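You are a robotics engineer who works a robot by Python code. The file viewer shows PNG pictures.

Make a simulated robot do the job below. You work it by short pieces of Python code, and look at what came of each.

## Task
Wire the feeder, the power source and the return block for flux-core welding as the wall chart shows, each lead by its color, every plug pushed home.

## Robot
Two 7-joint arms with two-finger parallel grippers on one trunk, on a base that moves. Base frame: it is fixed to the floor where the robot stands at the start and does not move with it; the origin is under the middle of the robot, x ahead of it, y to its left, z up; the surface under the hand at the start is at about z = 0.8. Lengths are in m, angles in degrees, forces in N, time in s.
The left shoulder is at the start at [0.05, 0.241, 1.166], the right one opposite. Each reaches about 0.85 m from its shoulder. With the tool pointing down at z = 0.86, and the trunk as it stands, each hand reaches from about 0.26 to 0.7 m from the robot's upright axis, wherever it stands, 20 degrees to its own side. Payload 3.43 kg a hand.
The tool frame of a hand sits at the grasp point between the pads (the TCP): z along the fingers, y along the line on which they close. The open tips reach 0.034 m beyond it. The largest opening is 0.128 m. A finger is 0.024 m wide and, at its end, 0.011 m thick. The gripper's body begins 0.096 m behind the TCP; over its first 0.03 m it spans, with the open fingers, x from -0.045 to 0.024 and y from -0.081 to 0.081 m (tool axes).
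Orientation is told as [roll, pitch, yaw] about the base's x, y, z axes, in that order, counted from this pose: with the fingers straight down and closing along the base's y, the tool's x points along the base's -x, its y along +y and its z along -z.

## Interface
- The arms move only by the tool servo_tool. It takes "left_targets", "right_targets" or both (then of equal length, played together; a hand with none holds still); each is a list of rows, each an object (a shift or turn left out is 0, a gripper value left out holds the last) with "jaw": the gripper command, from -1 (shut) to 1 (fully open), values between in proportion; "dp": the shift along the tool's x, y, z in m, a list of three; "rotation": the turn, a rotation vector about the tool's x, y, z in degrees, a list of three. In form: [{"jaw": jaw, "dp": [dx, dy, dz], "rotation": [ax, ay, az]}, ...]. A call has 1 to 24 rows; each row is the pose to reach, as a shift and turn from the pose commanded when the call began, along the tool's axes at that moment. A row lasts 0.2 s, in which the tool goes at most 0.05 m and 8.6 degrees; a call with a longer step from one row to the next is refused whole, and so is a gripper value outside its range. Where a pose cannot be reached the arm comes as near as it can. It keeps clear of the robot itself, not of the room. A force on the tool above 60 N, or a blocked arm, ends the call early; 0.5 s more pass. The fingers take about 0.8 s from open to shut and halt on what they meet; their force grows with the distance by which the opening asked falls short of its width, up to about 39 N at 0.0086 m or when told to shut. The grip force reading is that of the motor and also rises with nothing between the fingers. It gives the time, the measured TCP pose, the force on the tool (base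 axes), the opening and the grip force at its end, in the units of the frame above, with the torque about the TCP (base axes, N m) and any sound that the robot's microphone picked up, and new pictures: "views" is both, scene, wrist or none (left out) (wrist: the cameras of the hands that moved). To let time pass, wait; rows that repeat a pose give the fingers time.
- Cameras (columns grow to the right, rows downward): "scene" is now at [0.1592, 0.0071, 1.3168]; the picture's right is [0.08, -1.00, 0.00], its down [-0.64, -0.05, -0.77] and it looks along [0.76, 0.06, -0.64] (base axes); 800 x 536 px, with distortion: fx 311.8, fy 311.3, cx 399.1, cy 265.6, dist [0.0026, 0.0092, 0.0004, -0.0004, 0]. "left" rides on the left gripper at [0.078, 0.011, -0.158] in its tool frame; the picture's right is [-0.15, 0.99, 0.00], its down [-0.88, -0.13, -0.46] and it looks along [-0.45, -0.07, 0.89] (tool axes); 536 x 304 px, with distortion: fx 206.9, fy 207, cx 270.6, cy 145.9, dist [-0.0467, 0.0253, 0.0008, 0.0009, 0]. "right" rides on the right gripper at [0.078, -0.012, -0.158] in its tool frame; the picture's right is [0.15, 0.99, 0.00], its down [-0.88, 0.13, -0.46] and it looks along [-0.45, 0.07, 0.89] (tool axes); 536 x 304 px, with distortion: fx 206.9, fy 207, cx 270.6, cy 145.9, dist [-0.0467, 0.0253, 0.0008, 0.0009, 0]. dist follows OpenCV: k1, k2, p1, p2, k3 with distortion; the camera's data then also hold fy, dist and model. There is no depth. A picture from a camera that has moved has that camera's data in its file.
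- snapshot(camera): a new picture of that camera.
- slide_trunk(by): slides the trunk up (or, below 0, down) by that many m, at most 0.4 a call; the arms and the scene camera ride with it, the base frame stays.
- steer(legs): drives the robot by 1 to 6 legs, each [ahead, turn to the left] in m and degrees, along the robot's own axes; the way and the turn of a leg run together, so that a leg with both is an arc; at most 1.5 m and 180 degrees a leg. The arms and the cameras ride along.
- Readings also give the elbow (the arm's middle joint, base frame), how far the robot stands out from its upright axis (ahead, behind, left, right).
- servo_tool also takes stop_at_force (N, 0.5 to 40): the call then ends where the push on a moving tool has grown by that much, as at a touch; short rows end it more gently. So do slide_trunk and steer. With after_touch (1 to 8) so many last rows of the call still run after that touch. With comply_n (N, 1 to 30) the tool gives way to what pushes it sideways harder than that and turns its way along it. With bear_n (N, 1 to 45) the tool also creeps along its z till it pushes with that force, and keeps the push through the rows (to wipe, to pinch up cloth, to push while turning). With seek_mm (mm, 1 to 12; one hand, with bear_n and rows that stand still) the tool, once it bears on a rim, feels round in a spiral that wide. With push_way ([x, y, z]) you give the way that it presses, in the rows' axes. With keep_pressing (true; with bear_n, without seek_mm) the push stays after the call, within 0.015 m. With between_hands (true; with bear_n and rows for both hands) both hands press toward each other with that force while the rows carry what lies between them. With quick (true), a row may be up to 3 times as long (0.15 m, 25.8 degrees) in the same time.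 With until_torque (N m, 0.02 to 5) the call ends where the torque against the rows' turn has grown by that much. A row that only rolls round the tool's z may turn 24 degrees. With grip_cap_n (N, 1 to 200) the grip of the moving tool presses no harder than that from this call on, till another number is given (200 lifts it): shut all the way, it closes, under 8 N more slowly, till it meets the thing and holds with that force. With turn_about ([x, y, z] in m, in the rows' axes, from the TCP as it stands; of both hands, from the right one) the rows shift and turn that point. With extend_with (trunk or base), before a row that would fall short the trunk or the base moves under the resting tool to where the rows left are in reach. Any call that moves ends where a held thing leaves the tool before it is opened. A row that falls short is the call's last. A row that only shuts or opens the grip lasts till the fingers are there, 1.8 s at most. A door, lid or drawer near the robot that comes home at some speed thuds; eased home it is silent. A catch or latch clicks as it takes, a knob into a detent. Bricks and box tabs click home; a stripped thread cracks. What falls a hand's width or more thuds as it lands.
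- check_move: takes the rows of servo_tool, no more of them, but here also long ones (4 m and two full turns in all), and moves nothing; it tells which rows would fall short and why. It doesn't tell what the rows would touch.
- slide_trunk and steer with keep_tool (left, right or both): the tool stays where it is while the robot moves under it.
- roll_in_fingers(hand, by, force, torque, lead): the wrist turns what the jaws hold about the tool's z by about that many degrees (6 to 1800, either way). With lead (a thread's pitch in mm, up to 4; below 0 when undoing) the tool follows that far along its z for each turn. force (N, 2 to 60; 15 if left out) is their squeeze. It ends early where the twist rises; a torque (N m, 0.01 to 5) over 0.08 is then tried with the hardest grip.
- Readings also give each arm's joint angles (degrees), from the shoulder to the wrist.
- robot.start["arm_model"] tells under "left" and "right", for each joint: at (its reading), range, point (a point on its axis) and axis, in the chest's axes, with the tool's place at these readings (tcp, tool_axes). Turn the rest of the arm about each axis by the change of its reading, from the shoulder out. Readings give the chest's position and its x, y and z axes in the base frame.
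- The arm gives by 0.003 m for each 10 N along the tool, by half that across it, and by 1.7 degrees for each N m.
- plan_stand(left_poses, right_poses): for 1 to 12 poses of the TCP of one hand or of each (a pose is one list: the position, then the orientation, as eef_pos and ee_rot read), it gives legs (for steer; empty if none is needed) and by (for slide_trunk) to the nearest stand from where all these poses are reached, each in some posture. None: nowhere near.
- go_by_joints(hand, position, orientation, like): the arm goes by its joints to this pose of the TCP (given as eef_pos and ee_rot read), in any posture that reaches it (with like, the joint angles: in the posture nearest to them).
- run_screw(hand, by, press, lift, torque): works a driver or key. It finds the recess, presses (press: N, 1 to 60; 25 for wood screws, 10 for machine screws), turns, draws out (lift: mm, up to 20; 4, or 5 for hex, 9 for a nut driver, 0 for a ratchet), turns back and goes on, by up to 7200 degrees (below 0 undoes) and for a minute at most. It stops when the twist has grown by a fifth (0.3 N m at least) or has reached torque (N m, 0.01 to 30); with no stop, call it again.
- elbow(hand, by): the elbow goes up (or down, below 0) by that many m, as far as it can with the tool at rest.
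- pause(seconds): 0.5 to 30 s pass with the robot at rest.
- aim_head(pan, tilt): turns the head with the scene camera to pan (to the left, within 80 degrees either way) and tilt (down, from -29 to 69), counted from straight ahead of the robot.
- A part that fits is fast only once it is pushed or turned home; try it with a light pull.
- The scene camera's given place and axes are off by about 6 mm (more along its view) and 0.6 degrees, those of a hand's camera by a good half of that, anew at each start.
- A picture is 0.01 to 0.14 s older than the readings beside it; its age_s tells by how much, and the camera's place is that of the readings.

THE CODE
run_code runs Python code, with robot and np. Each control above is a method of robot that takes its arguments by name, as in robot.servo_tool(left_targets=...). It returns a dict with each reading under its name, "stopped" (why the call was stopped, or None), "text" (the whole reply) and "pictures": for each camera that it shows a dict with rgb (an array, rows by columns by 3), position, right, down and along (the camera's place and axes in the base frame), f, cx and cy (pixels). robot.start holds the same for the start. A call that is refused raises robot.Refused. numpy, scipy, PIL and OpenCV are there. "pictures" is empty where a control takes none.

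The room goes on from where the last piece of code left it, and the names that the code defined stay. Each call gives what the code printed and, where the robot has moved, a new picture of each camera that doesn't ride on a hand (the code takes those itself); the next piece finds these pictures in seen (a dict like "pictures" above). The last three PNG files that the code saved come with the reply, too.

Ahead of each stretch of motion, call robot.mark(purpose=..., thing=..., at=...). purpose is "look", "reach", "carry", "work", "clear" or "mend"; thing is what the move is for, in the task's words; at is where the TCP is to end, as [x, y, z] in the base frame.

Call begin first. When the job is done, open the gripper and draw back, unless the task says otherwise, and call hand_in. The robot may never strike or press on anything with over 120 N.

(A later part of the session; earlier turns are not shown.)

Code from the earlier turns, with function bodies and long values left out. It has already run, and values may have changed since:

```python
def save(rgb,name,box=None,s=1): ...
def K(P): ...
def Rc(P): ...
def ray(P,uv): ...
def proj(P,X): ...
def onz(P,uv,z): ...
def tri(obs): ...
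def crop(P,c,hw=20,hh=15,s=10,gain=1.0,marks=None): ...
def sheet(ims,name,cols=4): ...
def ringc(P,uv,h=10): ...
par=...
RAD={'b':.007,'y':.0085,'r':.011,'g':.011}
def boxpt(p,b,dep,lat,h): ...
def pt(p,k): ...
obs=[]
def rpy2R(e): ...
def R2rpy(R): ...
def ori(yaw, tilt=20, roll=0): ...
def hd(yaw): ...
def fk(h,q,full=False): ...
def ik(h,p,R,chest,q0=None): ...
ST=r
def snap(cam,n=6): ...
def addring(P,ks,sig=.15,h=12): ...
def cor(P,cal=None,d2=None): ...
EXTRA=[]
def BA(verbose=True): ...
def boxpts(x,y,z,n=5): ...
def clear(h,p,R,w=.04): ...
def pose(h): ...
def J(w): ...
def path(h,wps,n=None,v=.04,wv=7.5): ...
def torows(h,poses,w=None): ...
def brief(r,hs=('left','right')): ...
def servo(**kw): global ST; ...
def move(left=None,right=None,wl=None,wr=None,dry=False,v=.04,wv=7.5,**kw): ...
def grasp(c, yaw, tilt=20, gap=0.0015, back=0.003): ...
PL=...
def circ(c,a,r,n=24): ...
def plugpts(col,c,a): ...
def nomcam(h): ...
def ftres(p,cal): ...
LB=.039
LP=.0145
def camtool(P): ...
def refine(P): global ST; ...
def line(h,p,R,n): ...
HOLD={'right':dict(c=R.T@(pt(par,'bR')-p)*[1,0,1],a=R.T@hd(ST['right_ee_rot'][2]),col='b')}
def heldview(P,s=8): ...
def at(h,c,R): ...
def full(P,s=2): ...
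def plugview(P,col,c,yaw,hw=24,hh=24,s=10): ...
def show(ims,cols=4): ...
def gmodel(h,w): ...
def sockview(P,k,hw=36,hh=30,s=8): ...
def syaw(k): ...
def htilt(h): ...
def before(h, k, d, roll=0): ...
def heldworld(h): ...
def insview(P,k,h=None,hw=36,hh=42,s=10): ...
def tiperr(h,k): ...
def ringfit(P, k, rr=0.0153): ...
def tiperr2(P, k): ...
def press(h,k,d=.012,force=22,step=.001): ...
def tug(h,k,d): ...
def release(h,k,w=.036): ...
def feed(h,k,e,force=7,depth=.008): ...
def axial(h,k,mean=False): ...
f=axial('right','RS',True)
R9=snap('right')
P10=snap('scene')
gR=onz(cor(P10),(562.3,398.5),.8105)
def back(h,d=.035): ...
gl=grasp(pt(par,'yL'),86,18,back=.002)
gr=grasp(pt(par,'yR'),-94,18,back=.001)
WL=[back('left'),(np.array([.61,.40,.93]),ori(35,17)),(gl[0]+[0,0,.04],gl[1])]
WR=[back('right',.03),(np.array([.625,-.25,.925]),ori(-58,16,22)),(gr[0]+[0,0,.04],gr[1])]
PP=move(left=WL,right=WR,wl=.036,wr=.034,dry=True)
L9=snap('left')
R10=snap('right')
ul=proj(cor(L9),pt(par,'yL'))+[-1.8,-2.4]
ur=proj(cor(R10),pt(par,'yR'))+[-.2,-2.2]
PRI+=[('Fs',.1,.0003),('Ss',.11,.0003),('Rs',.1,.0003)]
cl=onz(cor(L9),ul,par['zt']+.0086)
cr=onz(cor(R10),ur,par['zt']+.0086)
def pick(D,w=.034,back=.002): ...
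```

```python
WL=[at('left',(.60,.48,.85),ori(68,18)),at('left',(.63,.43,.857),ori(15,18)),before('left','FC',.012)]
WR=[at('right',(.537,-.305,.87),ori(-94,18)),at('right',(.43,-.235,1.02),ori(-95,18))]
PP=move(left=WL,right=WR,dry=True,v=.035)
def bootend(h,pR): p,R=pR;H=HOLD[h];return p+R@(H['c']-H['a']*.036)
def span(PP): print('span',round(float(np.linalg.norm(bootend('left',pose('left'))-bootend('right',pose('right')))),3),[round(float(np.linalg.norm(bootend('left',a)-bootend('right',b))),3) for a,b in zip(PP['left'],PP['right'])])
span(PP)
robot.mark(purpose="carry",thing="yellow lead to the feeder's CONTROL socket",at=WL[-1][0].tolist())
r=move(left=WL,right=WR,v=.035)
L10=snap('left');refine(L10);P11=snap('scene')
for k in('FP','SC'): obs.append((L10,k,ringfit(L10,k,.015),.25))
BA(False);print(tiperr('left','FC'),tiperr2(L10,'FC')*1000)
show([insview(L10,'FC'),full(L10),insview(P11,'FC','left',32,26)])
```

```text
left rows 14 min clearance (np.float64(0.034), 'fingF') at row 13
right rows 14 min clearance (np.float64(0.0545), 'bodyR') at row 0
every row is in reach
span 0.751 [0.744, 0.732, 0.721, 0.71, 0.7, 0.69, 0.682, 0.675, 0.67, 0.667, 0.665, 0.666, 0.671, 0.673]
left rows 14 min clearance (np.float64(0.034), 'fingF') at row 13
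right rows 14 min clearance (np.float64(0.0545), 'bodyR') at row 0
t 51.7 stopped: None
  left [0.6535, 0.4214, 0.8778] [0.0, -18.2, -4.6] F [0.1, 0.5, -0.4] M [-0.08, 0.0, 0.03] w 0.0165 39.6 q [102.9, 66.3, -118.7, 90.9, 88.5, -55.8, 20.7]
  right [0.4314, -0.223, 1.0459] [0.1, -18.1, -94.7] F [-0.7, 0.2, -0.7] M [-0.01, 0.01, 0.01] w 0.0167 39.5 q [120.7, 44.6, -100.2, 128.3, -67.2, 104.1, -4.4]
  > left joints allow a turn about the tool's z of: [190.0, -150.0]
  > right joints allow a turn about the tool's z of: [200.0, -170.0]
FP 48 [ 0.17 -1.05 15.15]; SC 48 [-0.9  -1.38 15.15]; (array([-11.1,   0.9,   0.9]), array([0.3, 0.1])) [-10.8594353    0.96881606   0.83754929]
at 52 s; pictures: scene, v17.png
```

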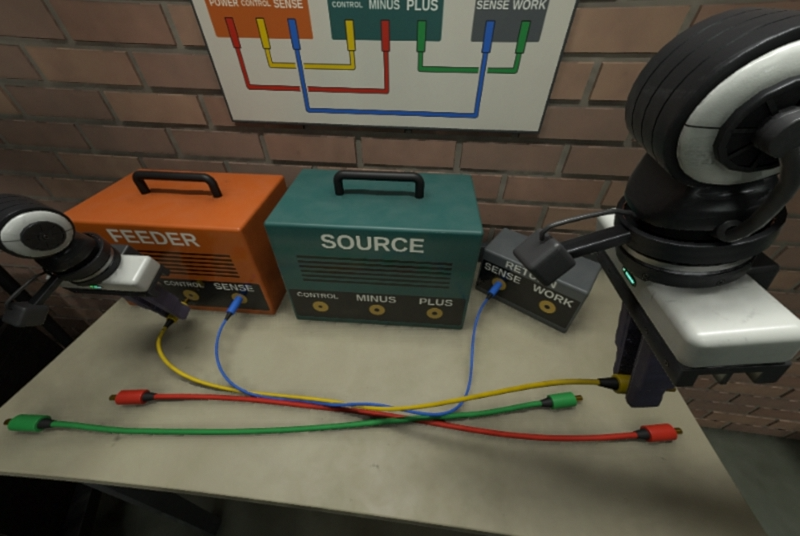

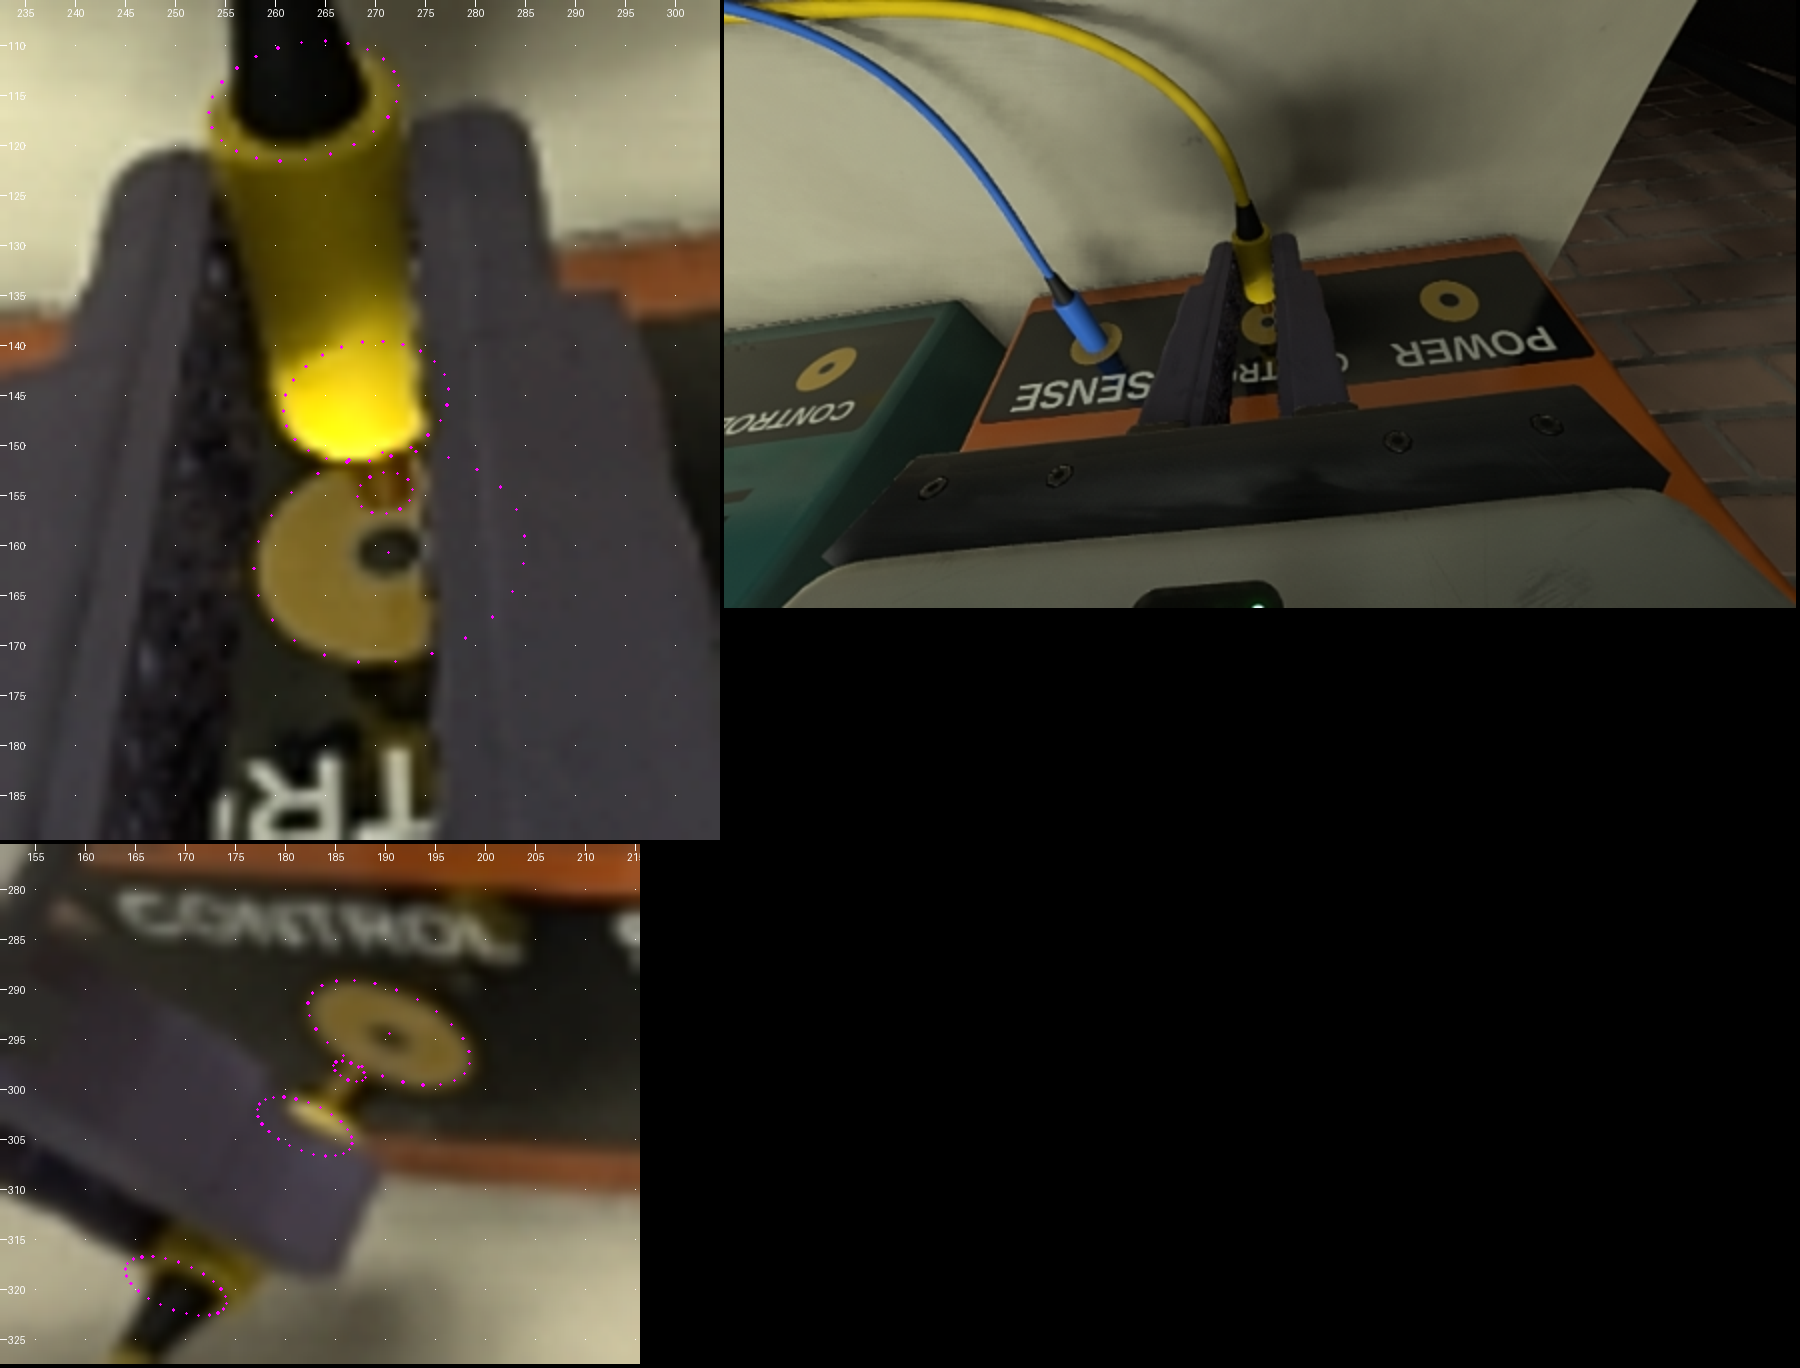

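```python
def seat(h,k,e,force=21):
    P=feed(h,k,e,force=8,depth=.007);d=tiperr(h,k)[0][0]
    if d<2.6: print('NOT ENTERED');show([insview(P,k)]);return False
    P=press(h,k,.024,force=force,step=.0015)
    if 'snap' not in ST['text']: print('NO SNAP');show([insview(P,k)]);return False
    return test(h,k)
def test(h,k):
    f=axial(h,k);kk=2.0 if h=='left' else 1.8
    P=tug(h,k,(max(-f,0)+3.8)/kk*.001);f=axial(h,k,True);print('pull',round(f,1));show([insview(P,k)]);return f>2
ok=seat('left','FC',np.array([-.011,.0008,.0004]));print(ok)
```

```text
t 53.8 stopped: stopped in row 7 (left hand): the force on the tool changed by as much as was asked; the commanded pose now lies on the row's line, as far along as the tool got
  left [0.666, 0.4197, 0.8773] [-0.1, -18.1, -4.4] F [0.9, 0.1, 2.5] M [0.02, -0.14, 0.09] w 0.0163 39.0 q [103.7, 63.5, -120.5, 87.9, 90.8, -55.0, 19.9]
  > left joints allow a turn about the tool's z of: [190.0, -150.0]
  > stopped in row 7 (left hand): the force on the tool changed by as much as was asked; the commanded pose now lies on the row's line, as far along as the tool got
(array([ 1.5, -0.2,  1.5]), array([ 0.5, -0. ]))
NOT ENTERED
False
at 54 s; pictures: scene, v18.png
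```

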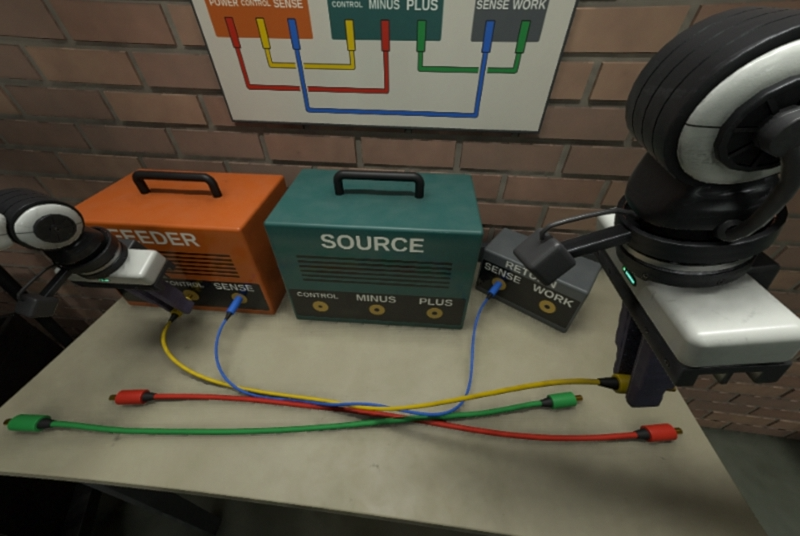

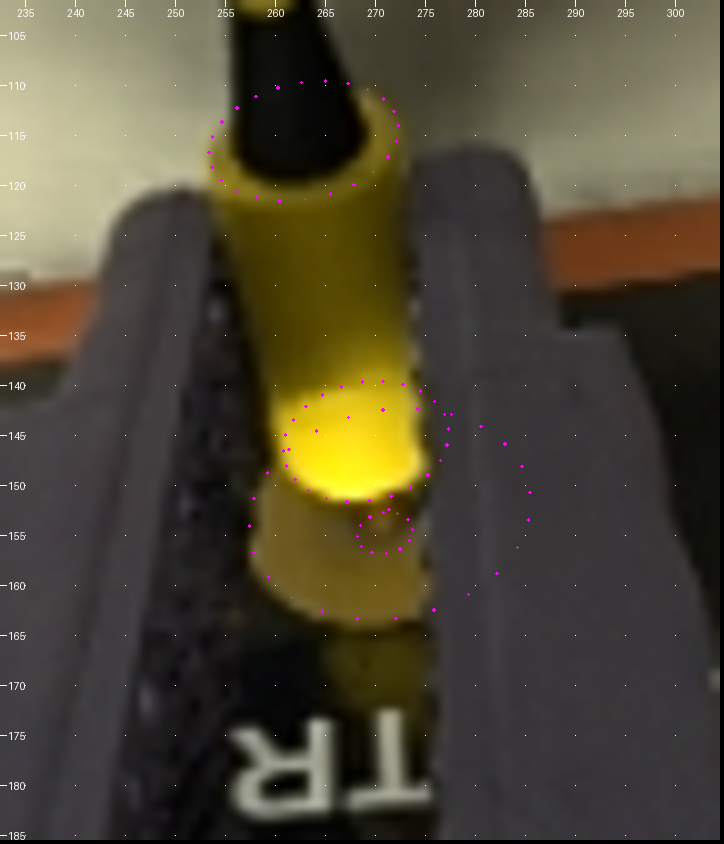

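```python
def press(h,k,d=.024,force=21,step=.0015,lat=(0,0)):
    p,R=pose(h);nw=hd(syaw(k));n=R.T@nw;N=int(round(d/step));o=R.T@(lat[0]*np.cross([0,0,1],nw)+[0,0,lat[1]])
    r=servo(**{h+'_targets':[{'dp':(o+n*step*(i+1)).tolist()} for i in range(N)]},stop_at_force=force)
    P=snap(h);refine(P);print(tiperr(h,k));return P
P=press('left','FC',.027,force=24,lat=(.0006,.0012));show([insview(P,'FC')])
```

```text
t 58.0 stopped: stopped in row 18 (left hand): the force on the tool changed by as much as was asked; the commanded pose now lies on the row's line, as far along as the tool got
  left [0.679, 0.4181, 0.8793] [-0.2, -17.1, -4.8] F [-6.1, -0.4, 3.5] M [-0.02, 0.02, -0.04] w 0.0163 39.2 q [102.0, 60.6, -118.7, 83.2, 93.3, -56.2, 17.1]
  > left joints allow a turn about the tool's z of: [190.0, -150.0]
  > heard: snap
  > stopped in row 18 (left hand): the force on the tool changed by as much as was asked; the commanded pose now lies on the row's line, as far along as the tool got
(array([15.1, -0.2,  2. ]), array([ 0., -1.]))
at 58 s; pictures: scene, v19.png
```

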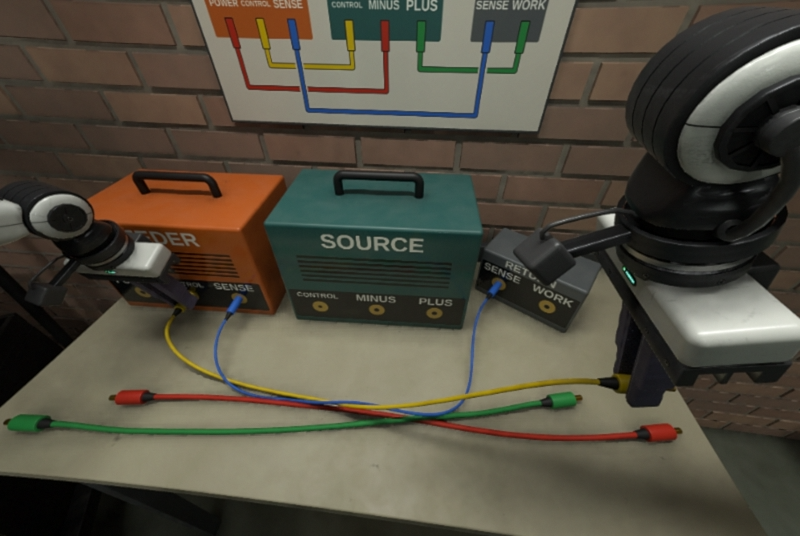

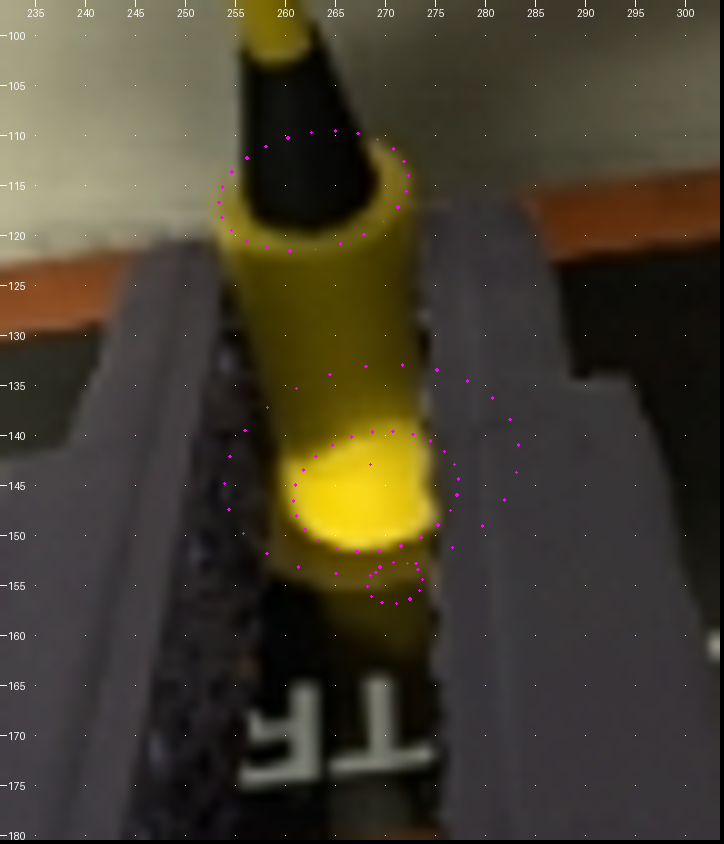

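```python
ok=test('left','FC')
if ok: release('left','FC',.04)
L11=snap('left');refine(L11);P12=snap('scene')
rL=onz(cor(P12),(131.5,397.3),.8105);print(rL)
show([insview(L11,'FC',s=8),plugview(P12,'r',rL,93,28,16),crop(P12,(350,370),210,70,4,1.4)])
```

```text
t 59.0 stopped: None
  left [0.6782, 0.4176, 0.8778] [0.0, -18.3, -4.8] F [3.2, -0.4, -1.2] M [0.05, -0.05, 0.02] w 0.0163 38.8 q [102.1, 61.7, -118.8, 84.9, 91.7, -55.0, 18.3]
  > left_mean force: [3.62, -0.35, -1.52]
  > right_mean force: [0.34, 0.48, -0.71]
  > left joints allow a turn about the tool's z of: [190.0, -150.0]
(array([13.9, -0.4,  1.3]), array([0.1, 0.3]))
pull 3.6
t 60.2 stopped: None
  left [0.6782, 0.4181, 0.8775] [0.0, -18.4, -4.8] F [0.3, 0.4, -0.4] M [0.0, -0.01, 0.04] w 0.0394 0.2 q [102.0, 61.8, -118.8, 85.0, 91.6, -55.0, 18.4]
  > left_mean force: [0.12, 0.0, 0.08]
  > right_mean force: [0.14, 0.22, -0.55]
  > left joints allow a turn about the tool's z of: [190.0, -150.0]
[0.51630152 0.43005613 0.8105    ]
at 60 s; pictures: scene, v20.png, v21.png
```

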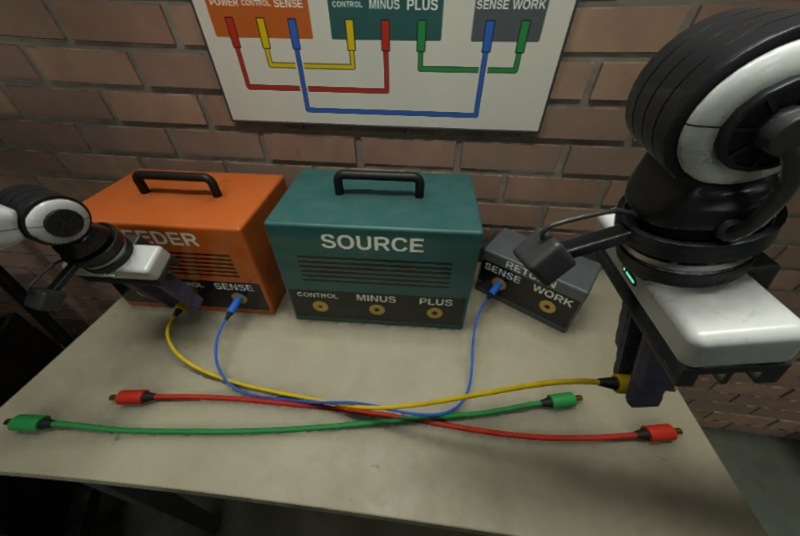

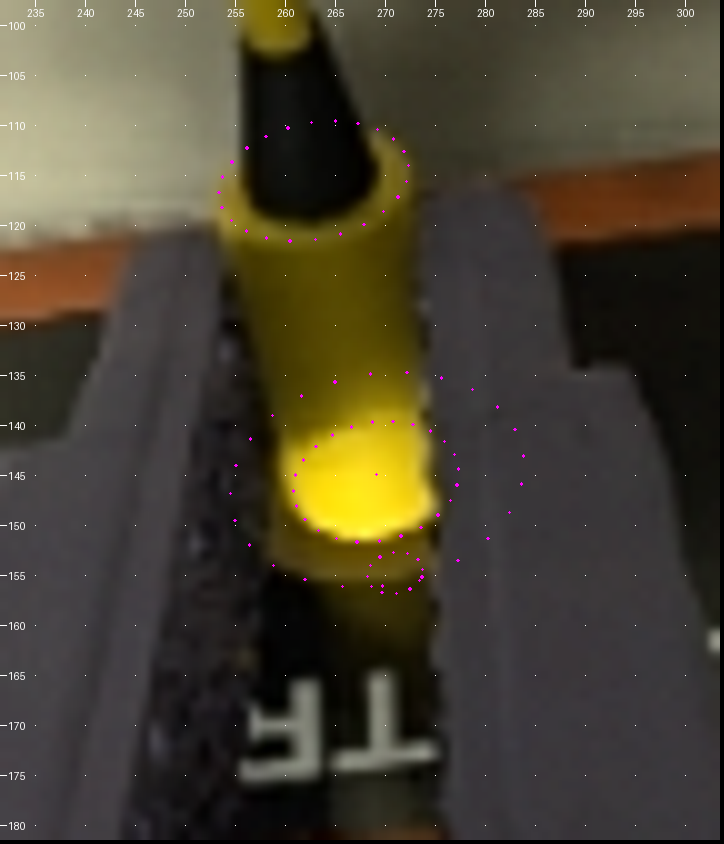

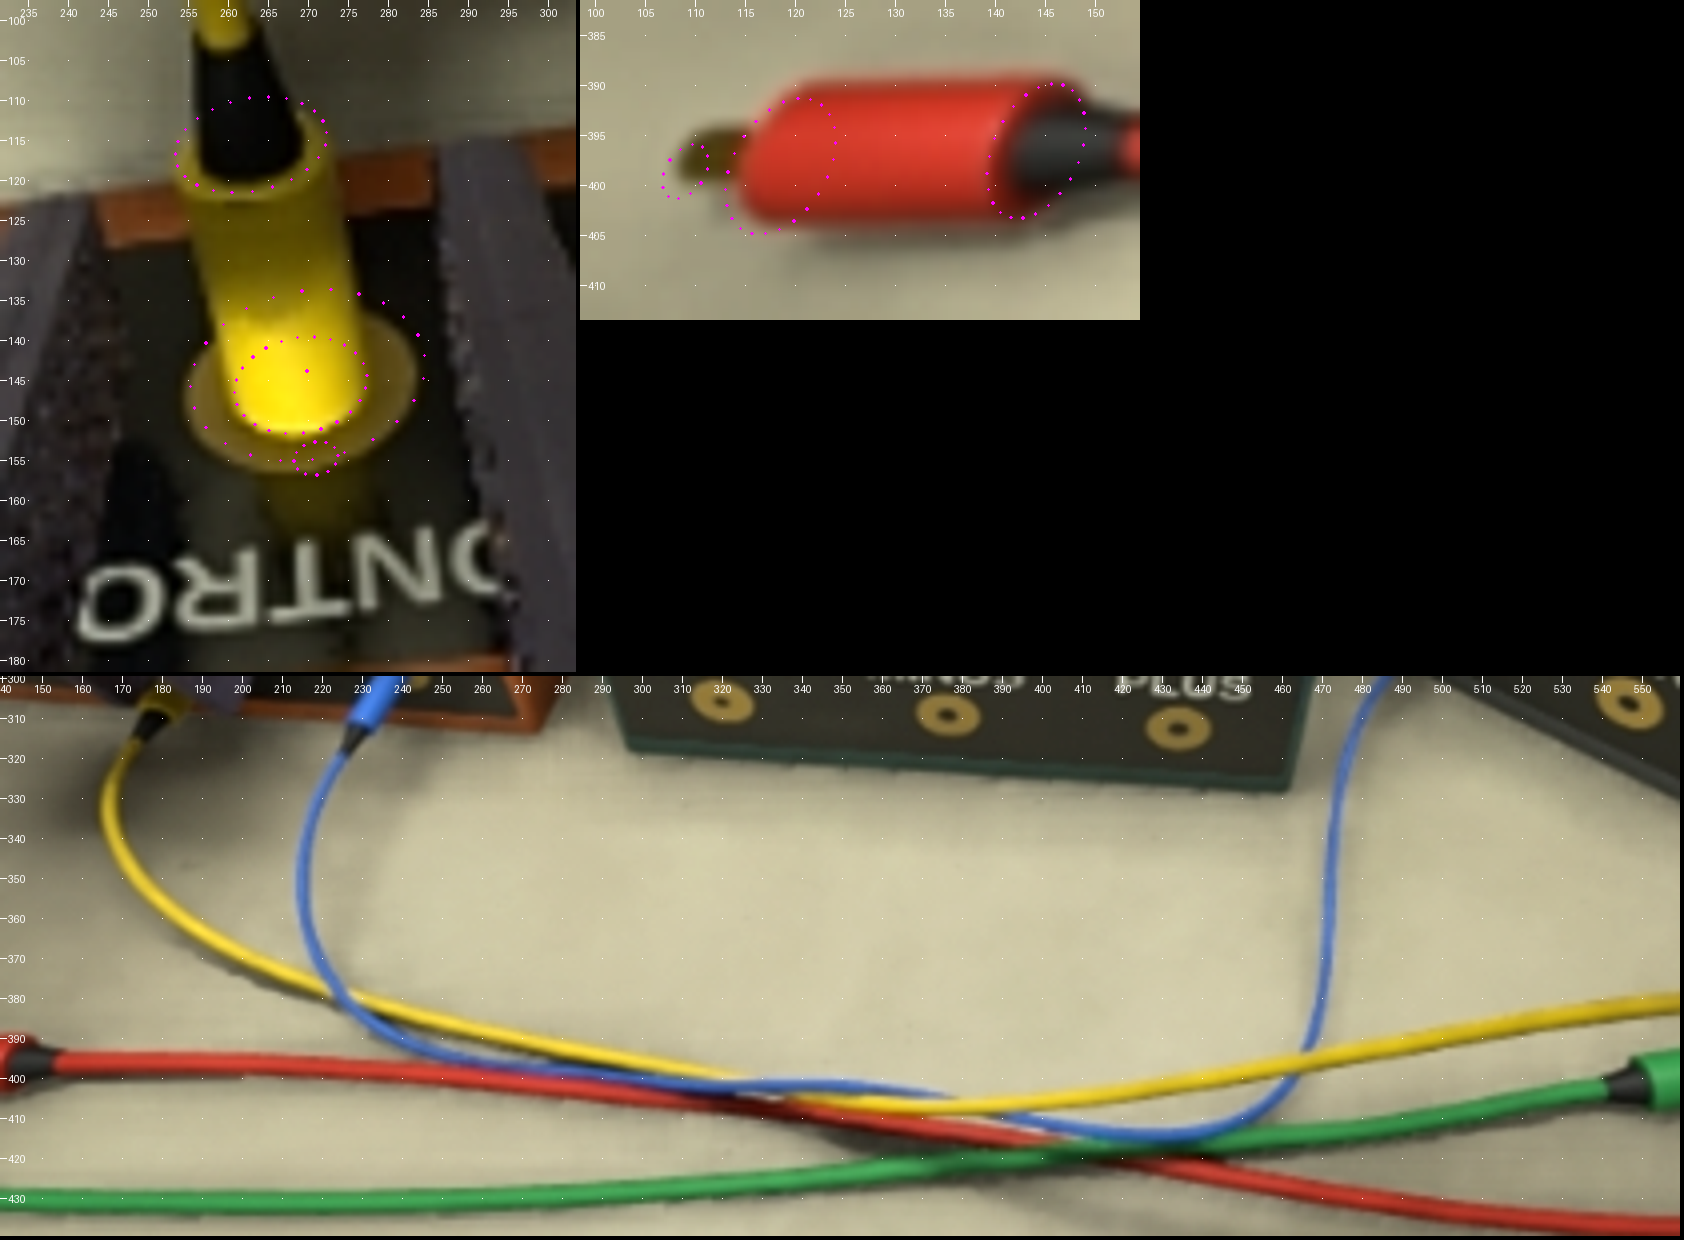

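```python
rL=onz(cor(P12),(132.2,396.5),.8105)
gl=grasp(rL,91,20,back=.002)
WL=[back('left'),(np.array([.60,.42,.925]),ori(35,19)),(gl[0]+[0,0,.04],gl[1])]
PP=move(left=WL,wl=.04,dry=True)
robot.mark(purpose="reach",thing="red lead, left plug",at=gl[0].tolist())
r=move(left=WL,wl=.04)
L12=snap('left');refine(L12)
show([plugview(L12,'r',rL,91,40,30),full(L12)])
```

```text
left rows 15 min clearance (np.float64(0.0127), 'fingF') at row 0
every row is in reach
left rows 15 min clearance (np.float64(0.0127), 'fingF') at row 0
t 63.7 stopped: None
  left [0.5149, 0.4167, 0.879] [0.2, -20.0, 91.1] F [1.0, 1.6, -0.9] M [-0.03, -0.04, -0.01] w 0.0394 0.0 q [106.5, 67.7, -122.0, 113.7, 75.2, -86.9, 138.1]
  > left joints allow a turn about the tool's z of: [310.0, -30.0]
at 64 s; pictures: scene, v22.png
```

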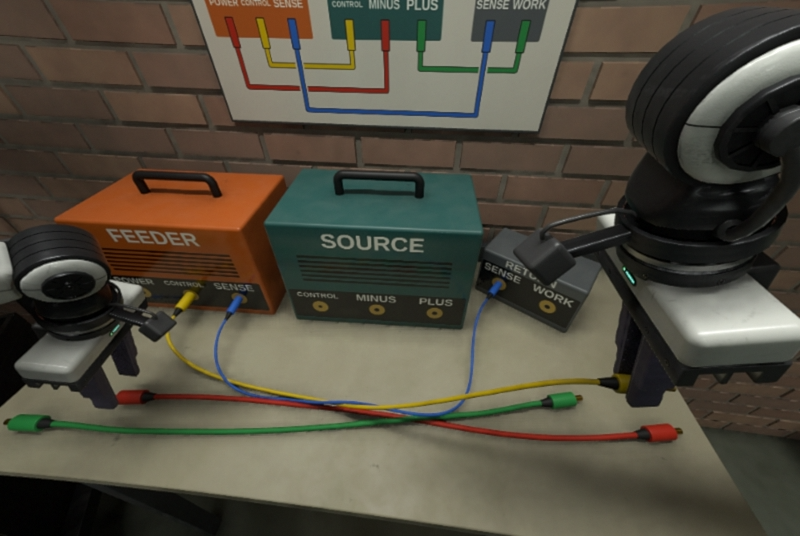

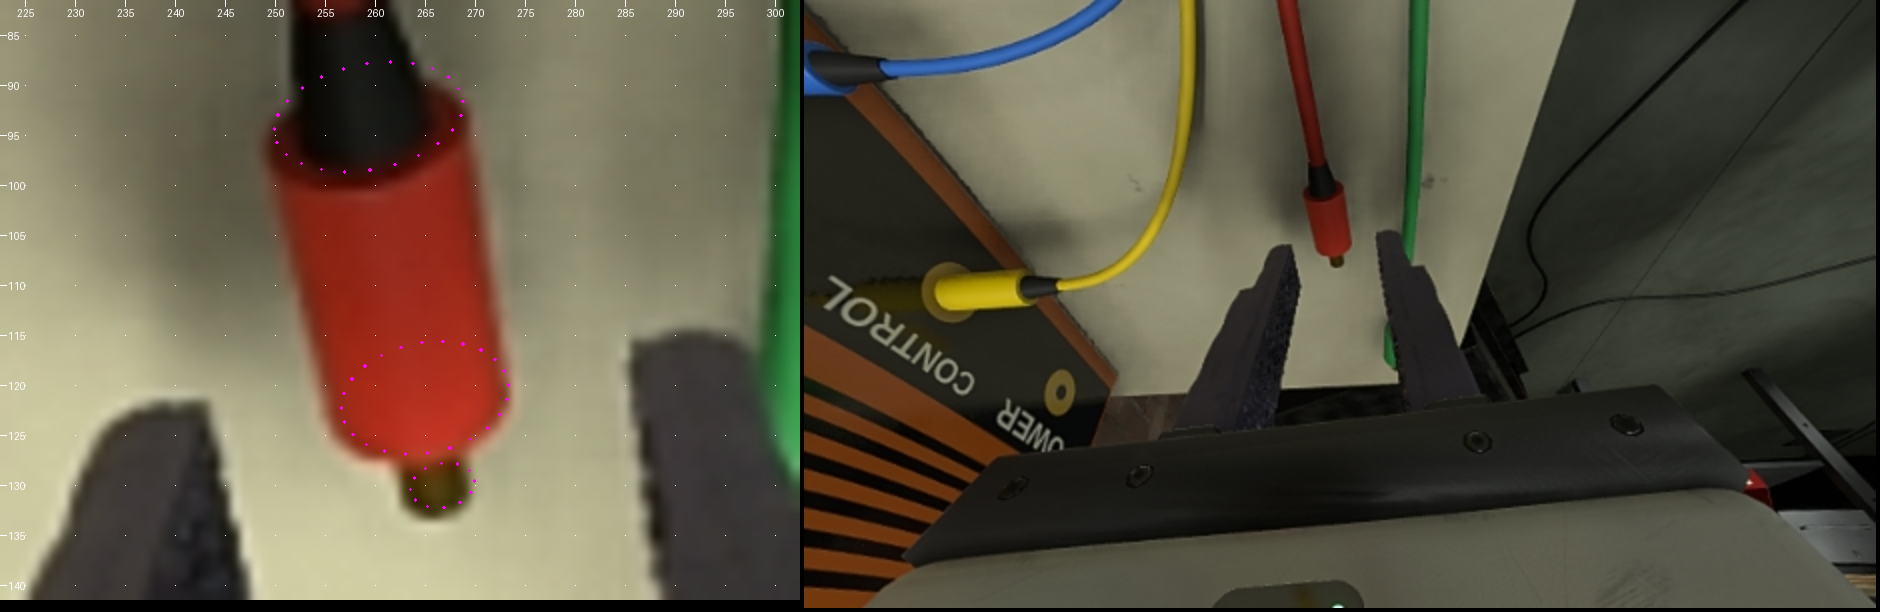

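```python
for c in 'rg': PL[c]['r']=.0107;PL[c]['rp']=.0045
cl=onz(cor(L12),proj(cor(L12),rL)+[-.6,.8],par['zt']+.0107);print(cl)
pick({'left':('r',cl,90.5,20)},w=.0394,back=.002)
```

```text
[0.51836913 0.43030034 0.81115048]
t 65.7 stopped: None
  left [0.5173, 0.4217, 0.8368] [0.3, -20.0, 90.5] F [0.7, -0.1, 0.0] M [-0.03, -0.03, -0.01] w 0.0394 0.1 q [100.4, 65.8, -123.2, 110.6, 71.5, -81.2, 139.1]
  > left joints allow a turn about the tool's z of: [310.0, -30.0]
t 66.7 stopped: None
  left [0.5174, 0.4215, 0.837] [0.2, -20.0, 90.3] F [-0.4, -0.3, -0.6] M [-0.02, 0.01, -0.01] w 0.0208 38.7 q [100.4, 65.8, -123.2, 110.7, 71.4, -81.2, 138.8]
  > left_mean force: [0.01, 0.1, -0.03]
  > right_mean force: [0.0, -0.24, -0.84]
  > left joints allow a turn about the tool's z of: [310.0, -30.0]
left [-0.00028841 -0.          0.02709376] [-0.93987157 -0.00113255  0.3415262 ]
at 67 s; pictures: scene, v23.png
```

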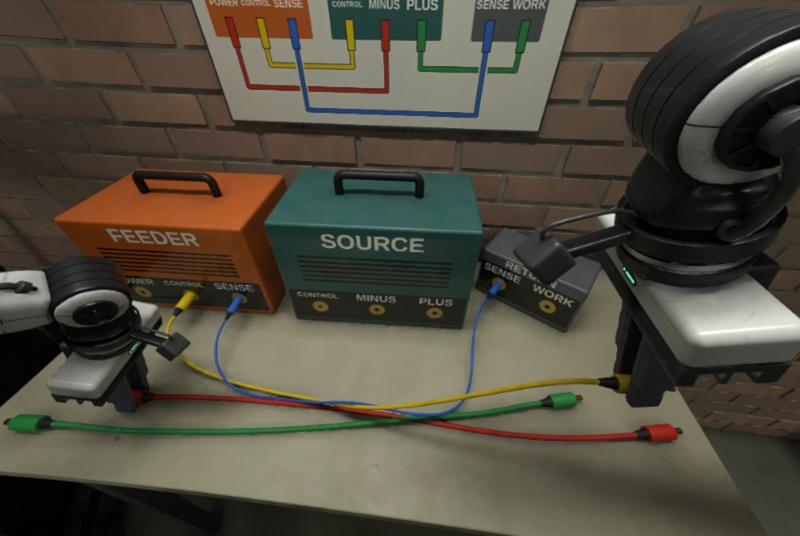

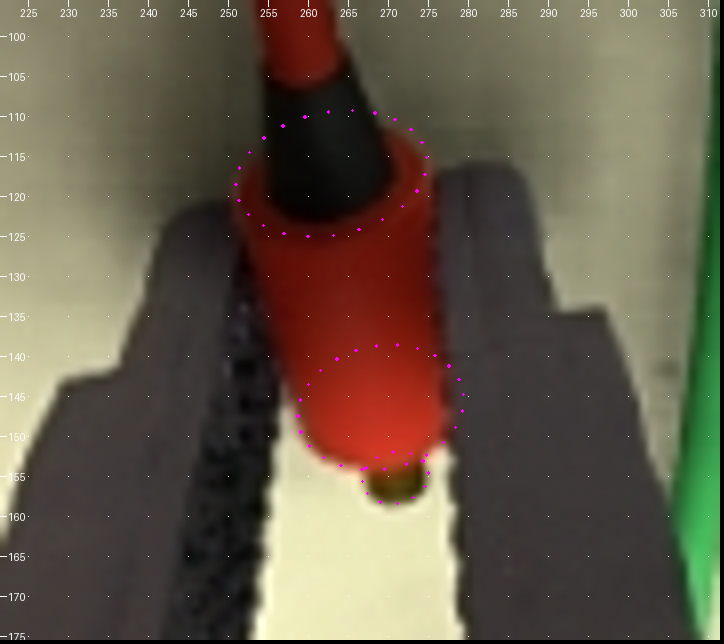

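```python
WL=[at('left',(.52,.45,.82),ori(88,20)),at('left',(.535,.52,.824),ori(72,20))]
WR=[at('right',(.455,-.06,1.02),ori(-68,18)),at('right',(.525,.10,.95),ori(-28,18)),at('right',(.595,.153,.868),ori(-8,18)),before('right','SC',.012)]
PP=move(left=WL,right=WR,dry=True,v=.035)
print(robot.check_move(right_targets=torows('right',WR+[before('right','SC',-.03)]))['text'])
for w in(WR[-1],before('right','SC',-.03),before('right','SC',-.03,15)): print(ik('right',w[0],w[1],np.array(ST['chest position']),[86,-15,-98,53,-109,78,-99]))
print(ST['chest position'])
```

```text
left rows 17 min clearance (np.float64(0.1183), 'bodyF') at row 0
right rows 17 min clearance (np.float64(0.0349), 'fingS') at row 16
right hand would fall short: row 16, 17 (row 16: the arm would meet the robot's body; short by 0.011 m and 1.0 degrees; no clear posture reaches the last pose from here; it does with the base 0.1 m ahead and 0.0 to the left; it does with the tool turned by [11.0, 10.0, 3.0] degrees about the base axes; with extend_with the robot looks for a place from which the rows are in reach)
right hand would fall short: row 4, 5 (row 4: the arm would meet the robot's body; short by 0.019 m and 2.0 degrees; no clear posture reaches the last pose from here; it does with the base 0.1 m ahead and 0.0 to the left; it does with the tool turned by [14.0, -1.0, 5.0] degrees about the base axes; with extend_with the robot looks for a place from which the rows are in reach)
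(array([  85.96128619,  -19.11881537,  -98.23658623,   55.79626507,
       -107.20698787,   79.26851982,  -97.67187744]), np.float64(0.0022742632038744957))
(array([  84.51144645,  -22.94752867,  -96.53843131,   41.17337218,
       -107.12589735,   77.16912022, -108.39701935]), np.float64(0.003952680721008741))
(array([  84.20726237,   -7.30810165,  -96.13003048,   63.37129865,
       -107.90316296,   64.45277875,  -97.81710735]), np.float64(0.0008941380049141709))
[0.1188, -0.0005, 1.165]
at 67 s; pictures: scene
```

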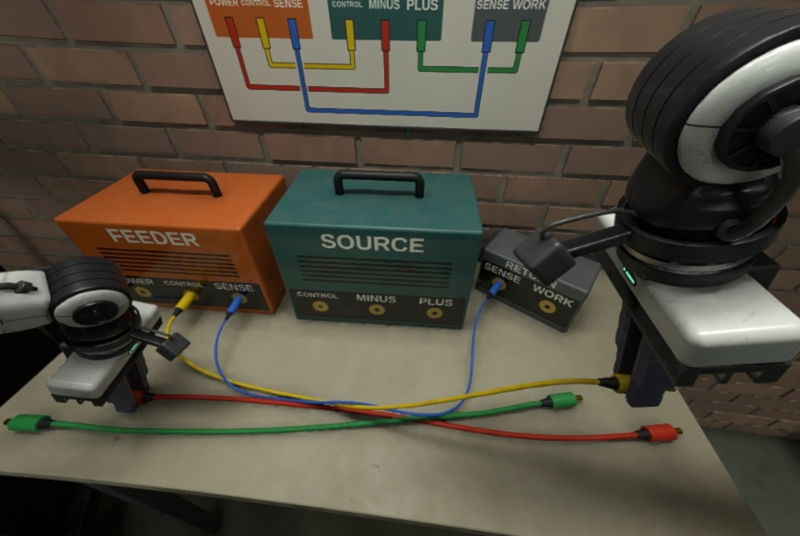

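```python
WR=[at('right',(.455,-.06,1.02),ori(-68,18,5)),at('right',(.525,.10,.95),ori(-28,18,22)),at('right',(.595,.153,.868),ori(-8,18,25)),before('right','SC',.012,25)]
PP=move(left=WL,right=WR,dry=True,v=.035)
print(robot.check_move(right_targets=torows('right',WR+[before('right','SC',-.03,25)]))['text'])
w=before('right','SC',-.015,25);print(clear('right',*w,.04));q,e=ik('right',w[0],w[1],np.array(ST['chest position']),[86,-15,-98,53,-109,78,-99]);print(q,np.array(fk('right',q,True)[2])+ST['chest position'])
```

```text
left rows 17 min clearance (np.float64(0.1183), 'bodyF') at row 0
right rows 17 min clearance (np.float64(0.0349), 'fingS') at row 16
every row is in reach
every row is in reach
(np.float64(0.0079), 'fingS')
[  81.95305701    1.59412472  -95.71347973   76.39118043 -112.77375015
   55.92775379  -90.10797845] [[ 0.1688     -0.1772      1.165     ]
 [ 0.1688     -0.2416      1.165     ]
 [ 0.2608425  -0.24427388  1.1519494 ]
 [ 0.47589697 -0.23032422  1.11956   ]
 [ 0.51870381 -0.14342302  1.1045372 ]
 [ 0.56884425  0.05243875  1.07747682]
 [ 0.58736065  0.07321459  1.03003731]]
at 67 s; pictures: scene
```

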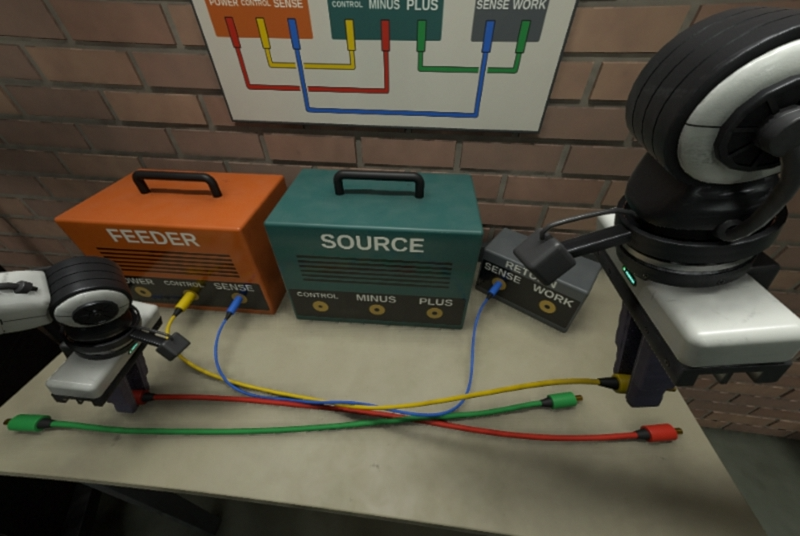

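```python
robot.mark(purpose="carry",thing="yellow lead to the source's CONTROL socket",at=WR[-1][0].tolist())
r=move(left=WL,right=WR,v=.035)
R11=snap('right');refine(R11);P13=snap('scene')
print(tiperr('right','SC'),tiperr2(R11,'SC')*1000)
show([insview(R11,'SC'),full(R11),insview(P13,'SC','right',32,26)])
```

```text
left rows 17 min clearance (np.float64(0.1183), 'bodyF') at row 0
right rows 17 min clearance (np.float64(0.0349), 'fingS') at row 16
t 70.5 stopped: None
  left [0.5329, 0.5112, 0.8502] [0.0, -20.1, 72.3] F [0.1, -0.5, -1.0] M [0.03, 0.0, 0.0] w 0.0208 38.6 q [103.0, 78.4, -122.4, 105.5, 66.6, -74.7, 105.3]
  right [0.6212, 0.1434, 0.8716] [26.3, -15.9, -12.1] F [0.6, -0.4, -0.4] M [0.02, -0.01, 0.01] w 0.0167 39.4 q [91.9, 0.9, -108.9, 83.0, -107.4, 47.2, -79.0]
  > left joints allow a turn about the tool's z of: [280.0, -60.0]
  > right joints allow a turn about the tool's z of: [290.0, -90.0]
(array([-12.7,  -0.6,  -1.8]), array([ 0.1, -0.1])) [-12.88527442  -1.18205708  -0.90534896]
at 71 s; pictures: scene, v24.png
```

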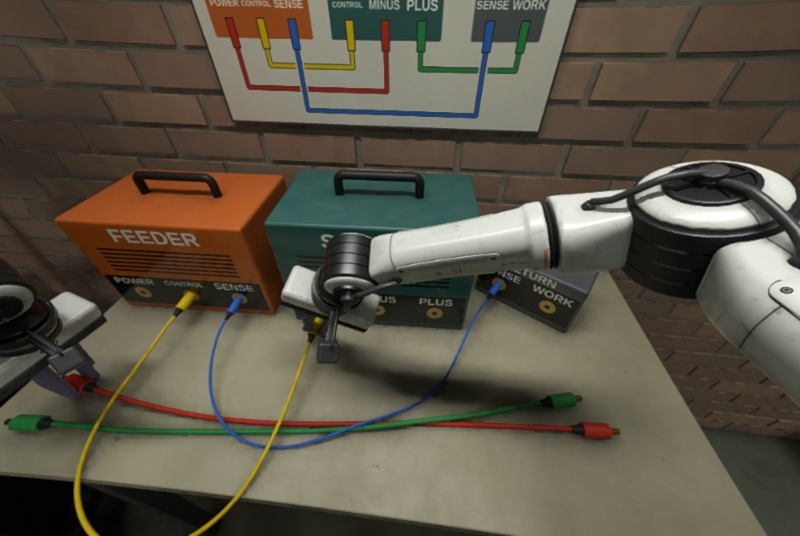

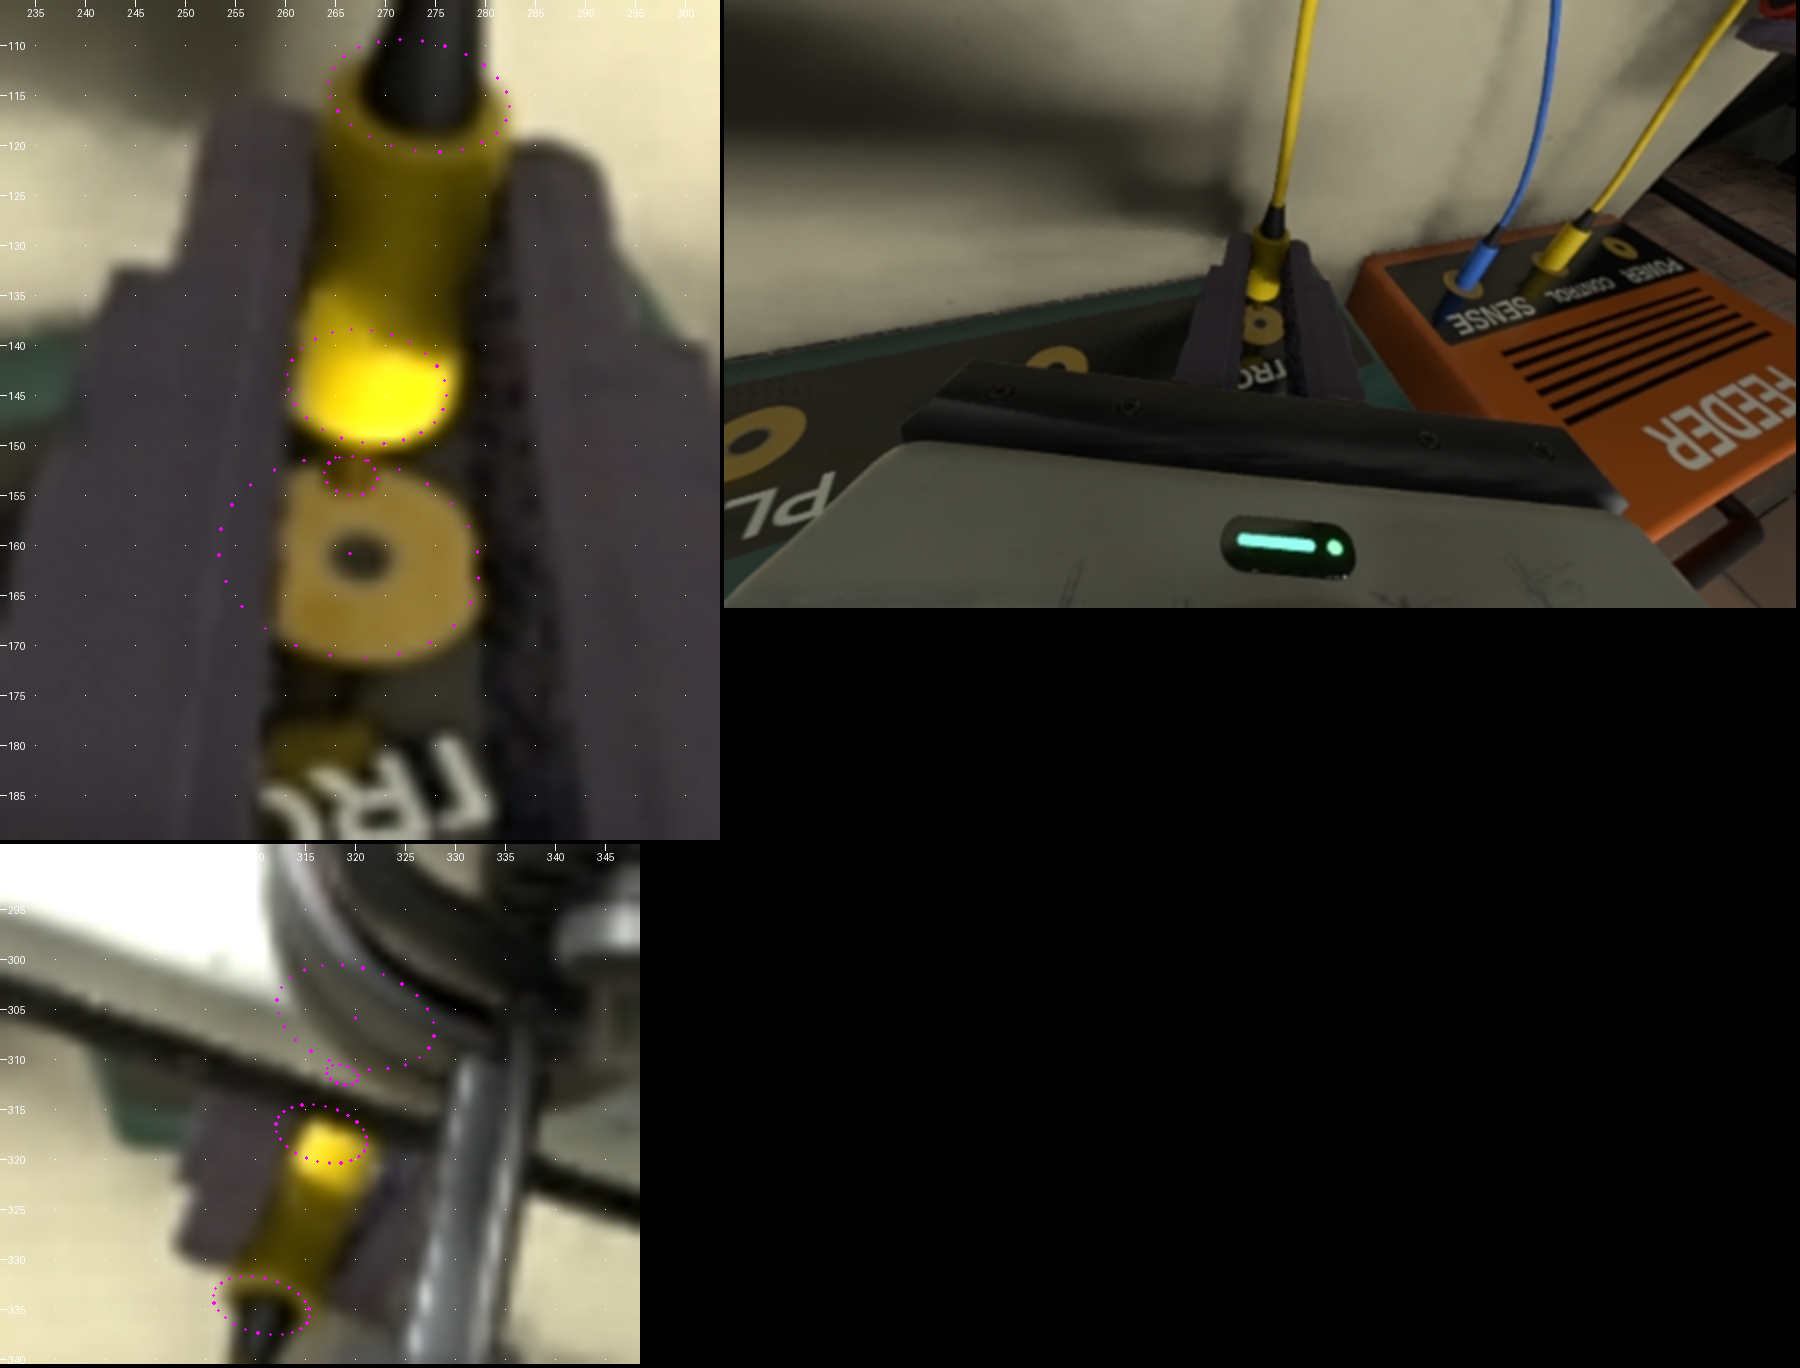

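```python
obs.append((R11,'SC',np.array([267.4,161.3]),.25));BA(False)
e=tiperr2(R11,'SC');print(e*1000,tiperr('right','SC'))
e[2]-=.0004
def latload(h,k):
    # sideways load at the pin, from the moment about the TCP less the axial force's share
    p,R=pose(h);c,a=heldworld(h);arm=c+a*(LB/2+LP)-p;n=hd(syaw(k));l=np.cross([0,0,1],n);u=np.array([0,0,1.])
    F=np.array(ST[h+'_ft_force']);M=np.array(ST[h+'_moment']);B=np.c_[n,l,u]
    A=np.vstack([B/.6,np.cross(arm,B.T).T/.025]);return np.linalg.lstsq(A,np.r_[F/.6,M/.025],rcond=None)[0]
P=feed('right','SC',e,force=12,depth=.008);print(latload('right','SC'));show([insview(P,'SC')])
```

```text
[-13.00385598  -1.89800078  -1.68375256] (array([-12.7,  -0.7,  -2. ]), array([ 0.1, -0.1]))
t 72.6 stopped: None
  right [0.6384, 0.1435, 0.8746] [26.0, -15.8, -12.2] F [-5.8, -1.5, -0.8] M [-0.05, 0.17, 0.01] w 0.0167 38.8 q [91.4, 0.0, -108.0, 78.4, -104.0, 47.3, -84.2]
  > right joints allow a turn about the tool's z of: [290.0, -90.0]
(array([4.6, 0.7, 0.5]), array([-0. , -0.4]))
[-5.67251655 -1.67150767 -0.68330499]
at 73 s; pictures: scene, v25.png
```

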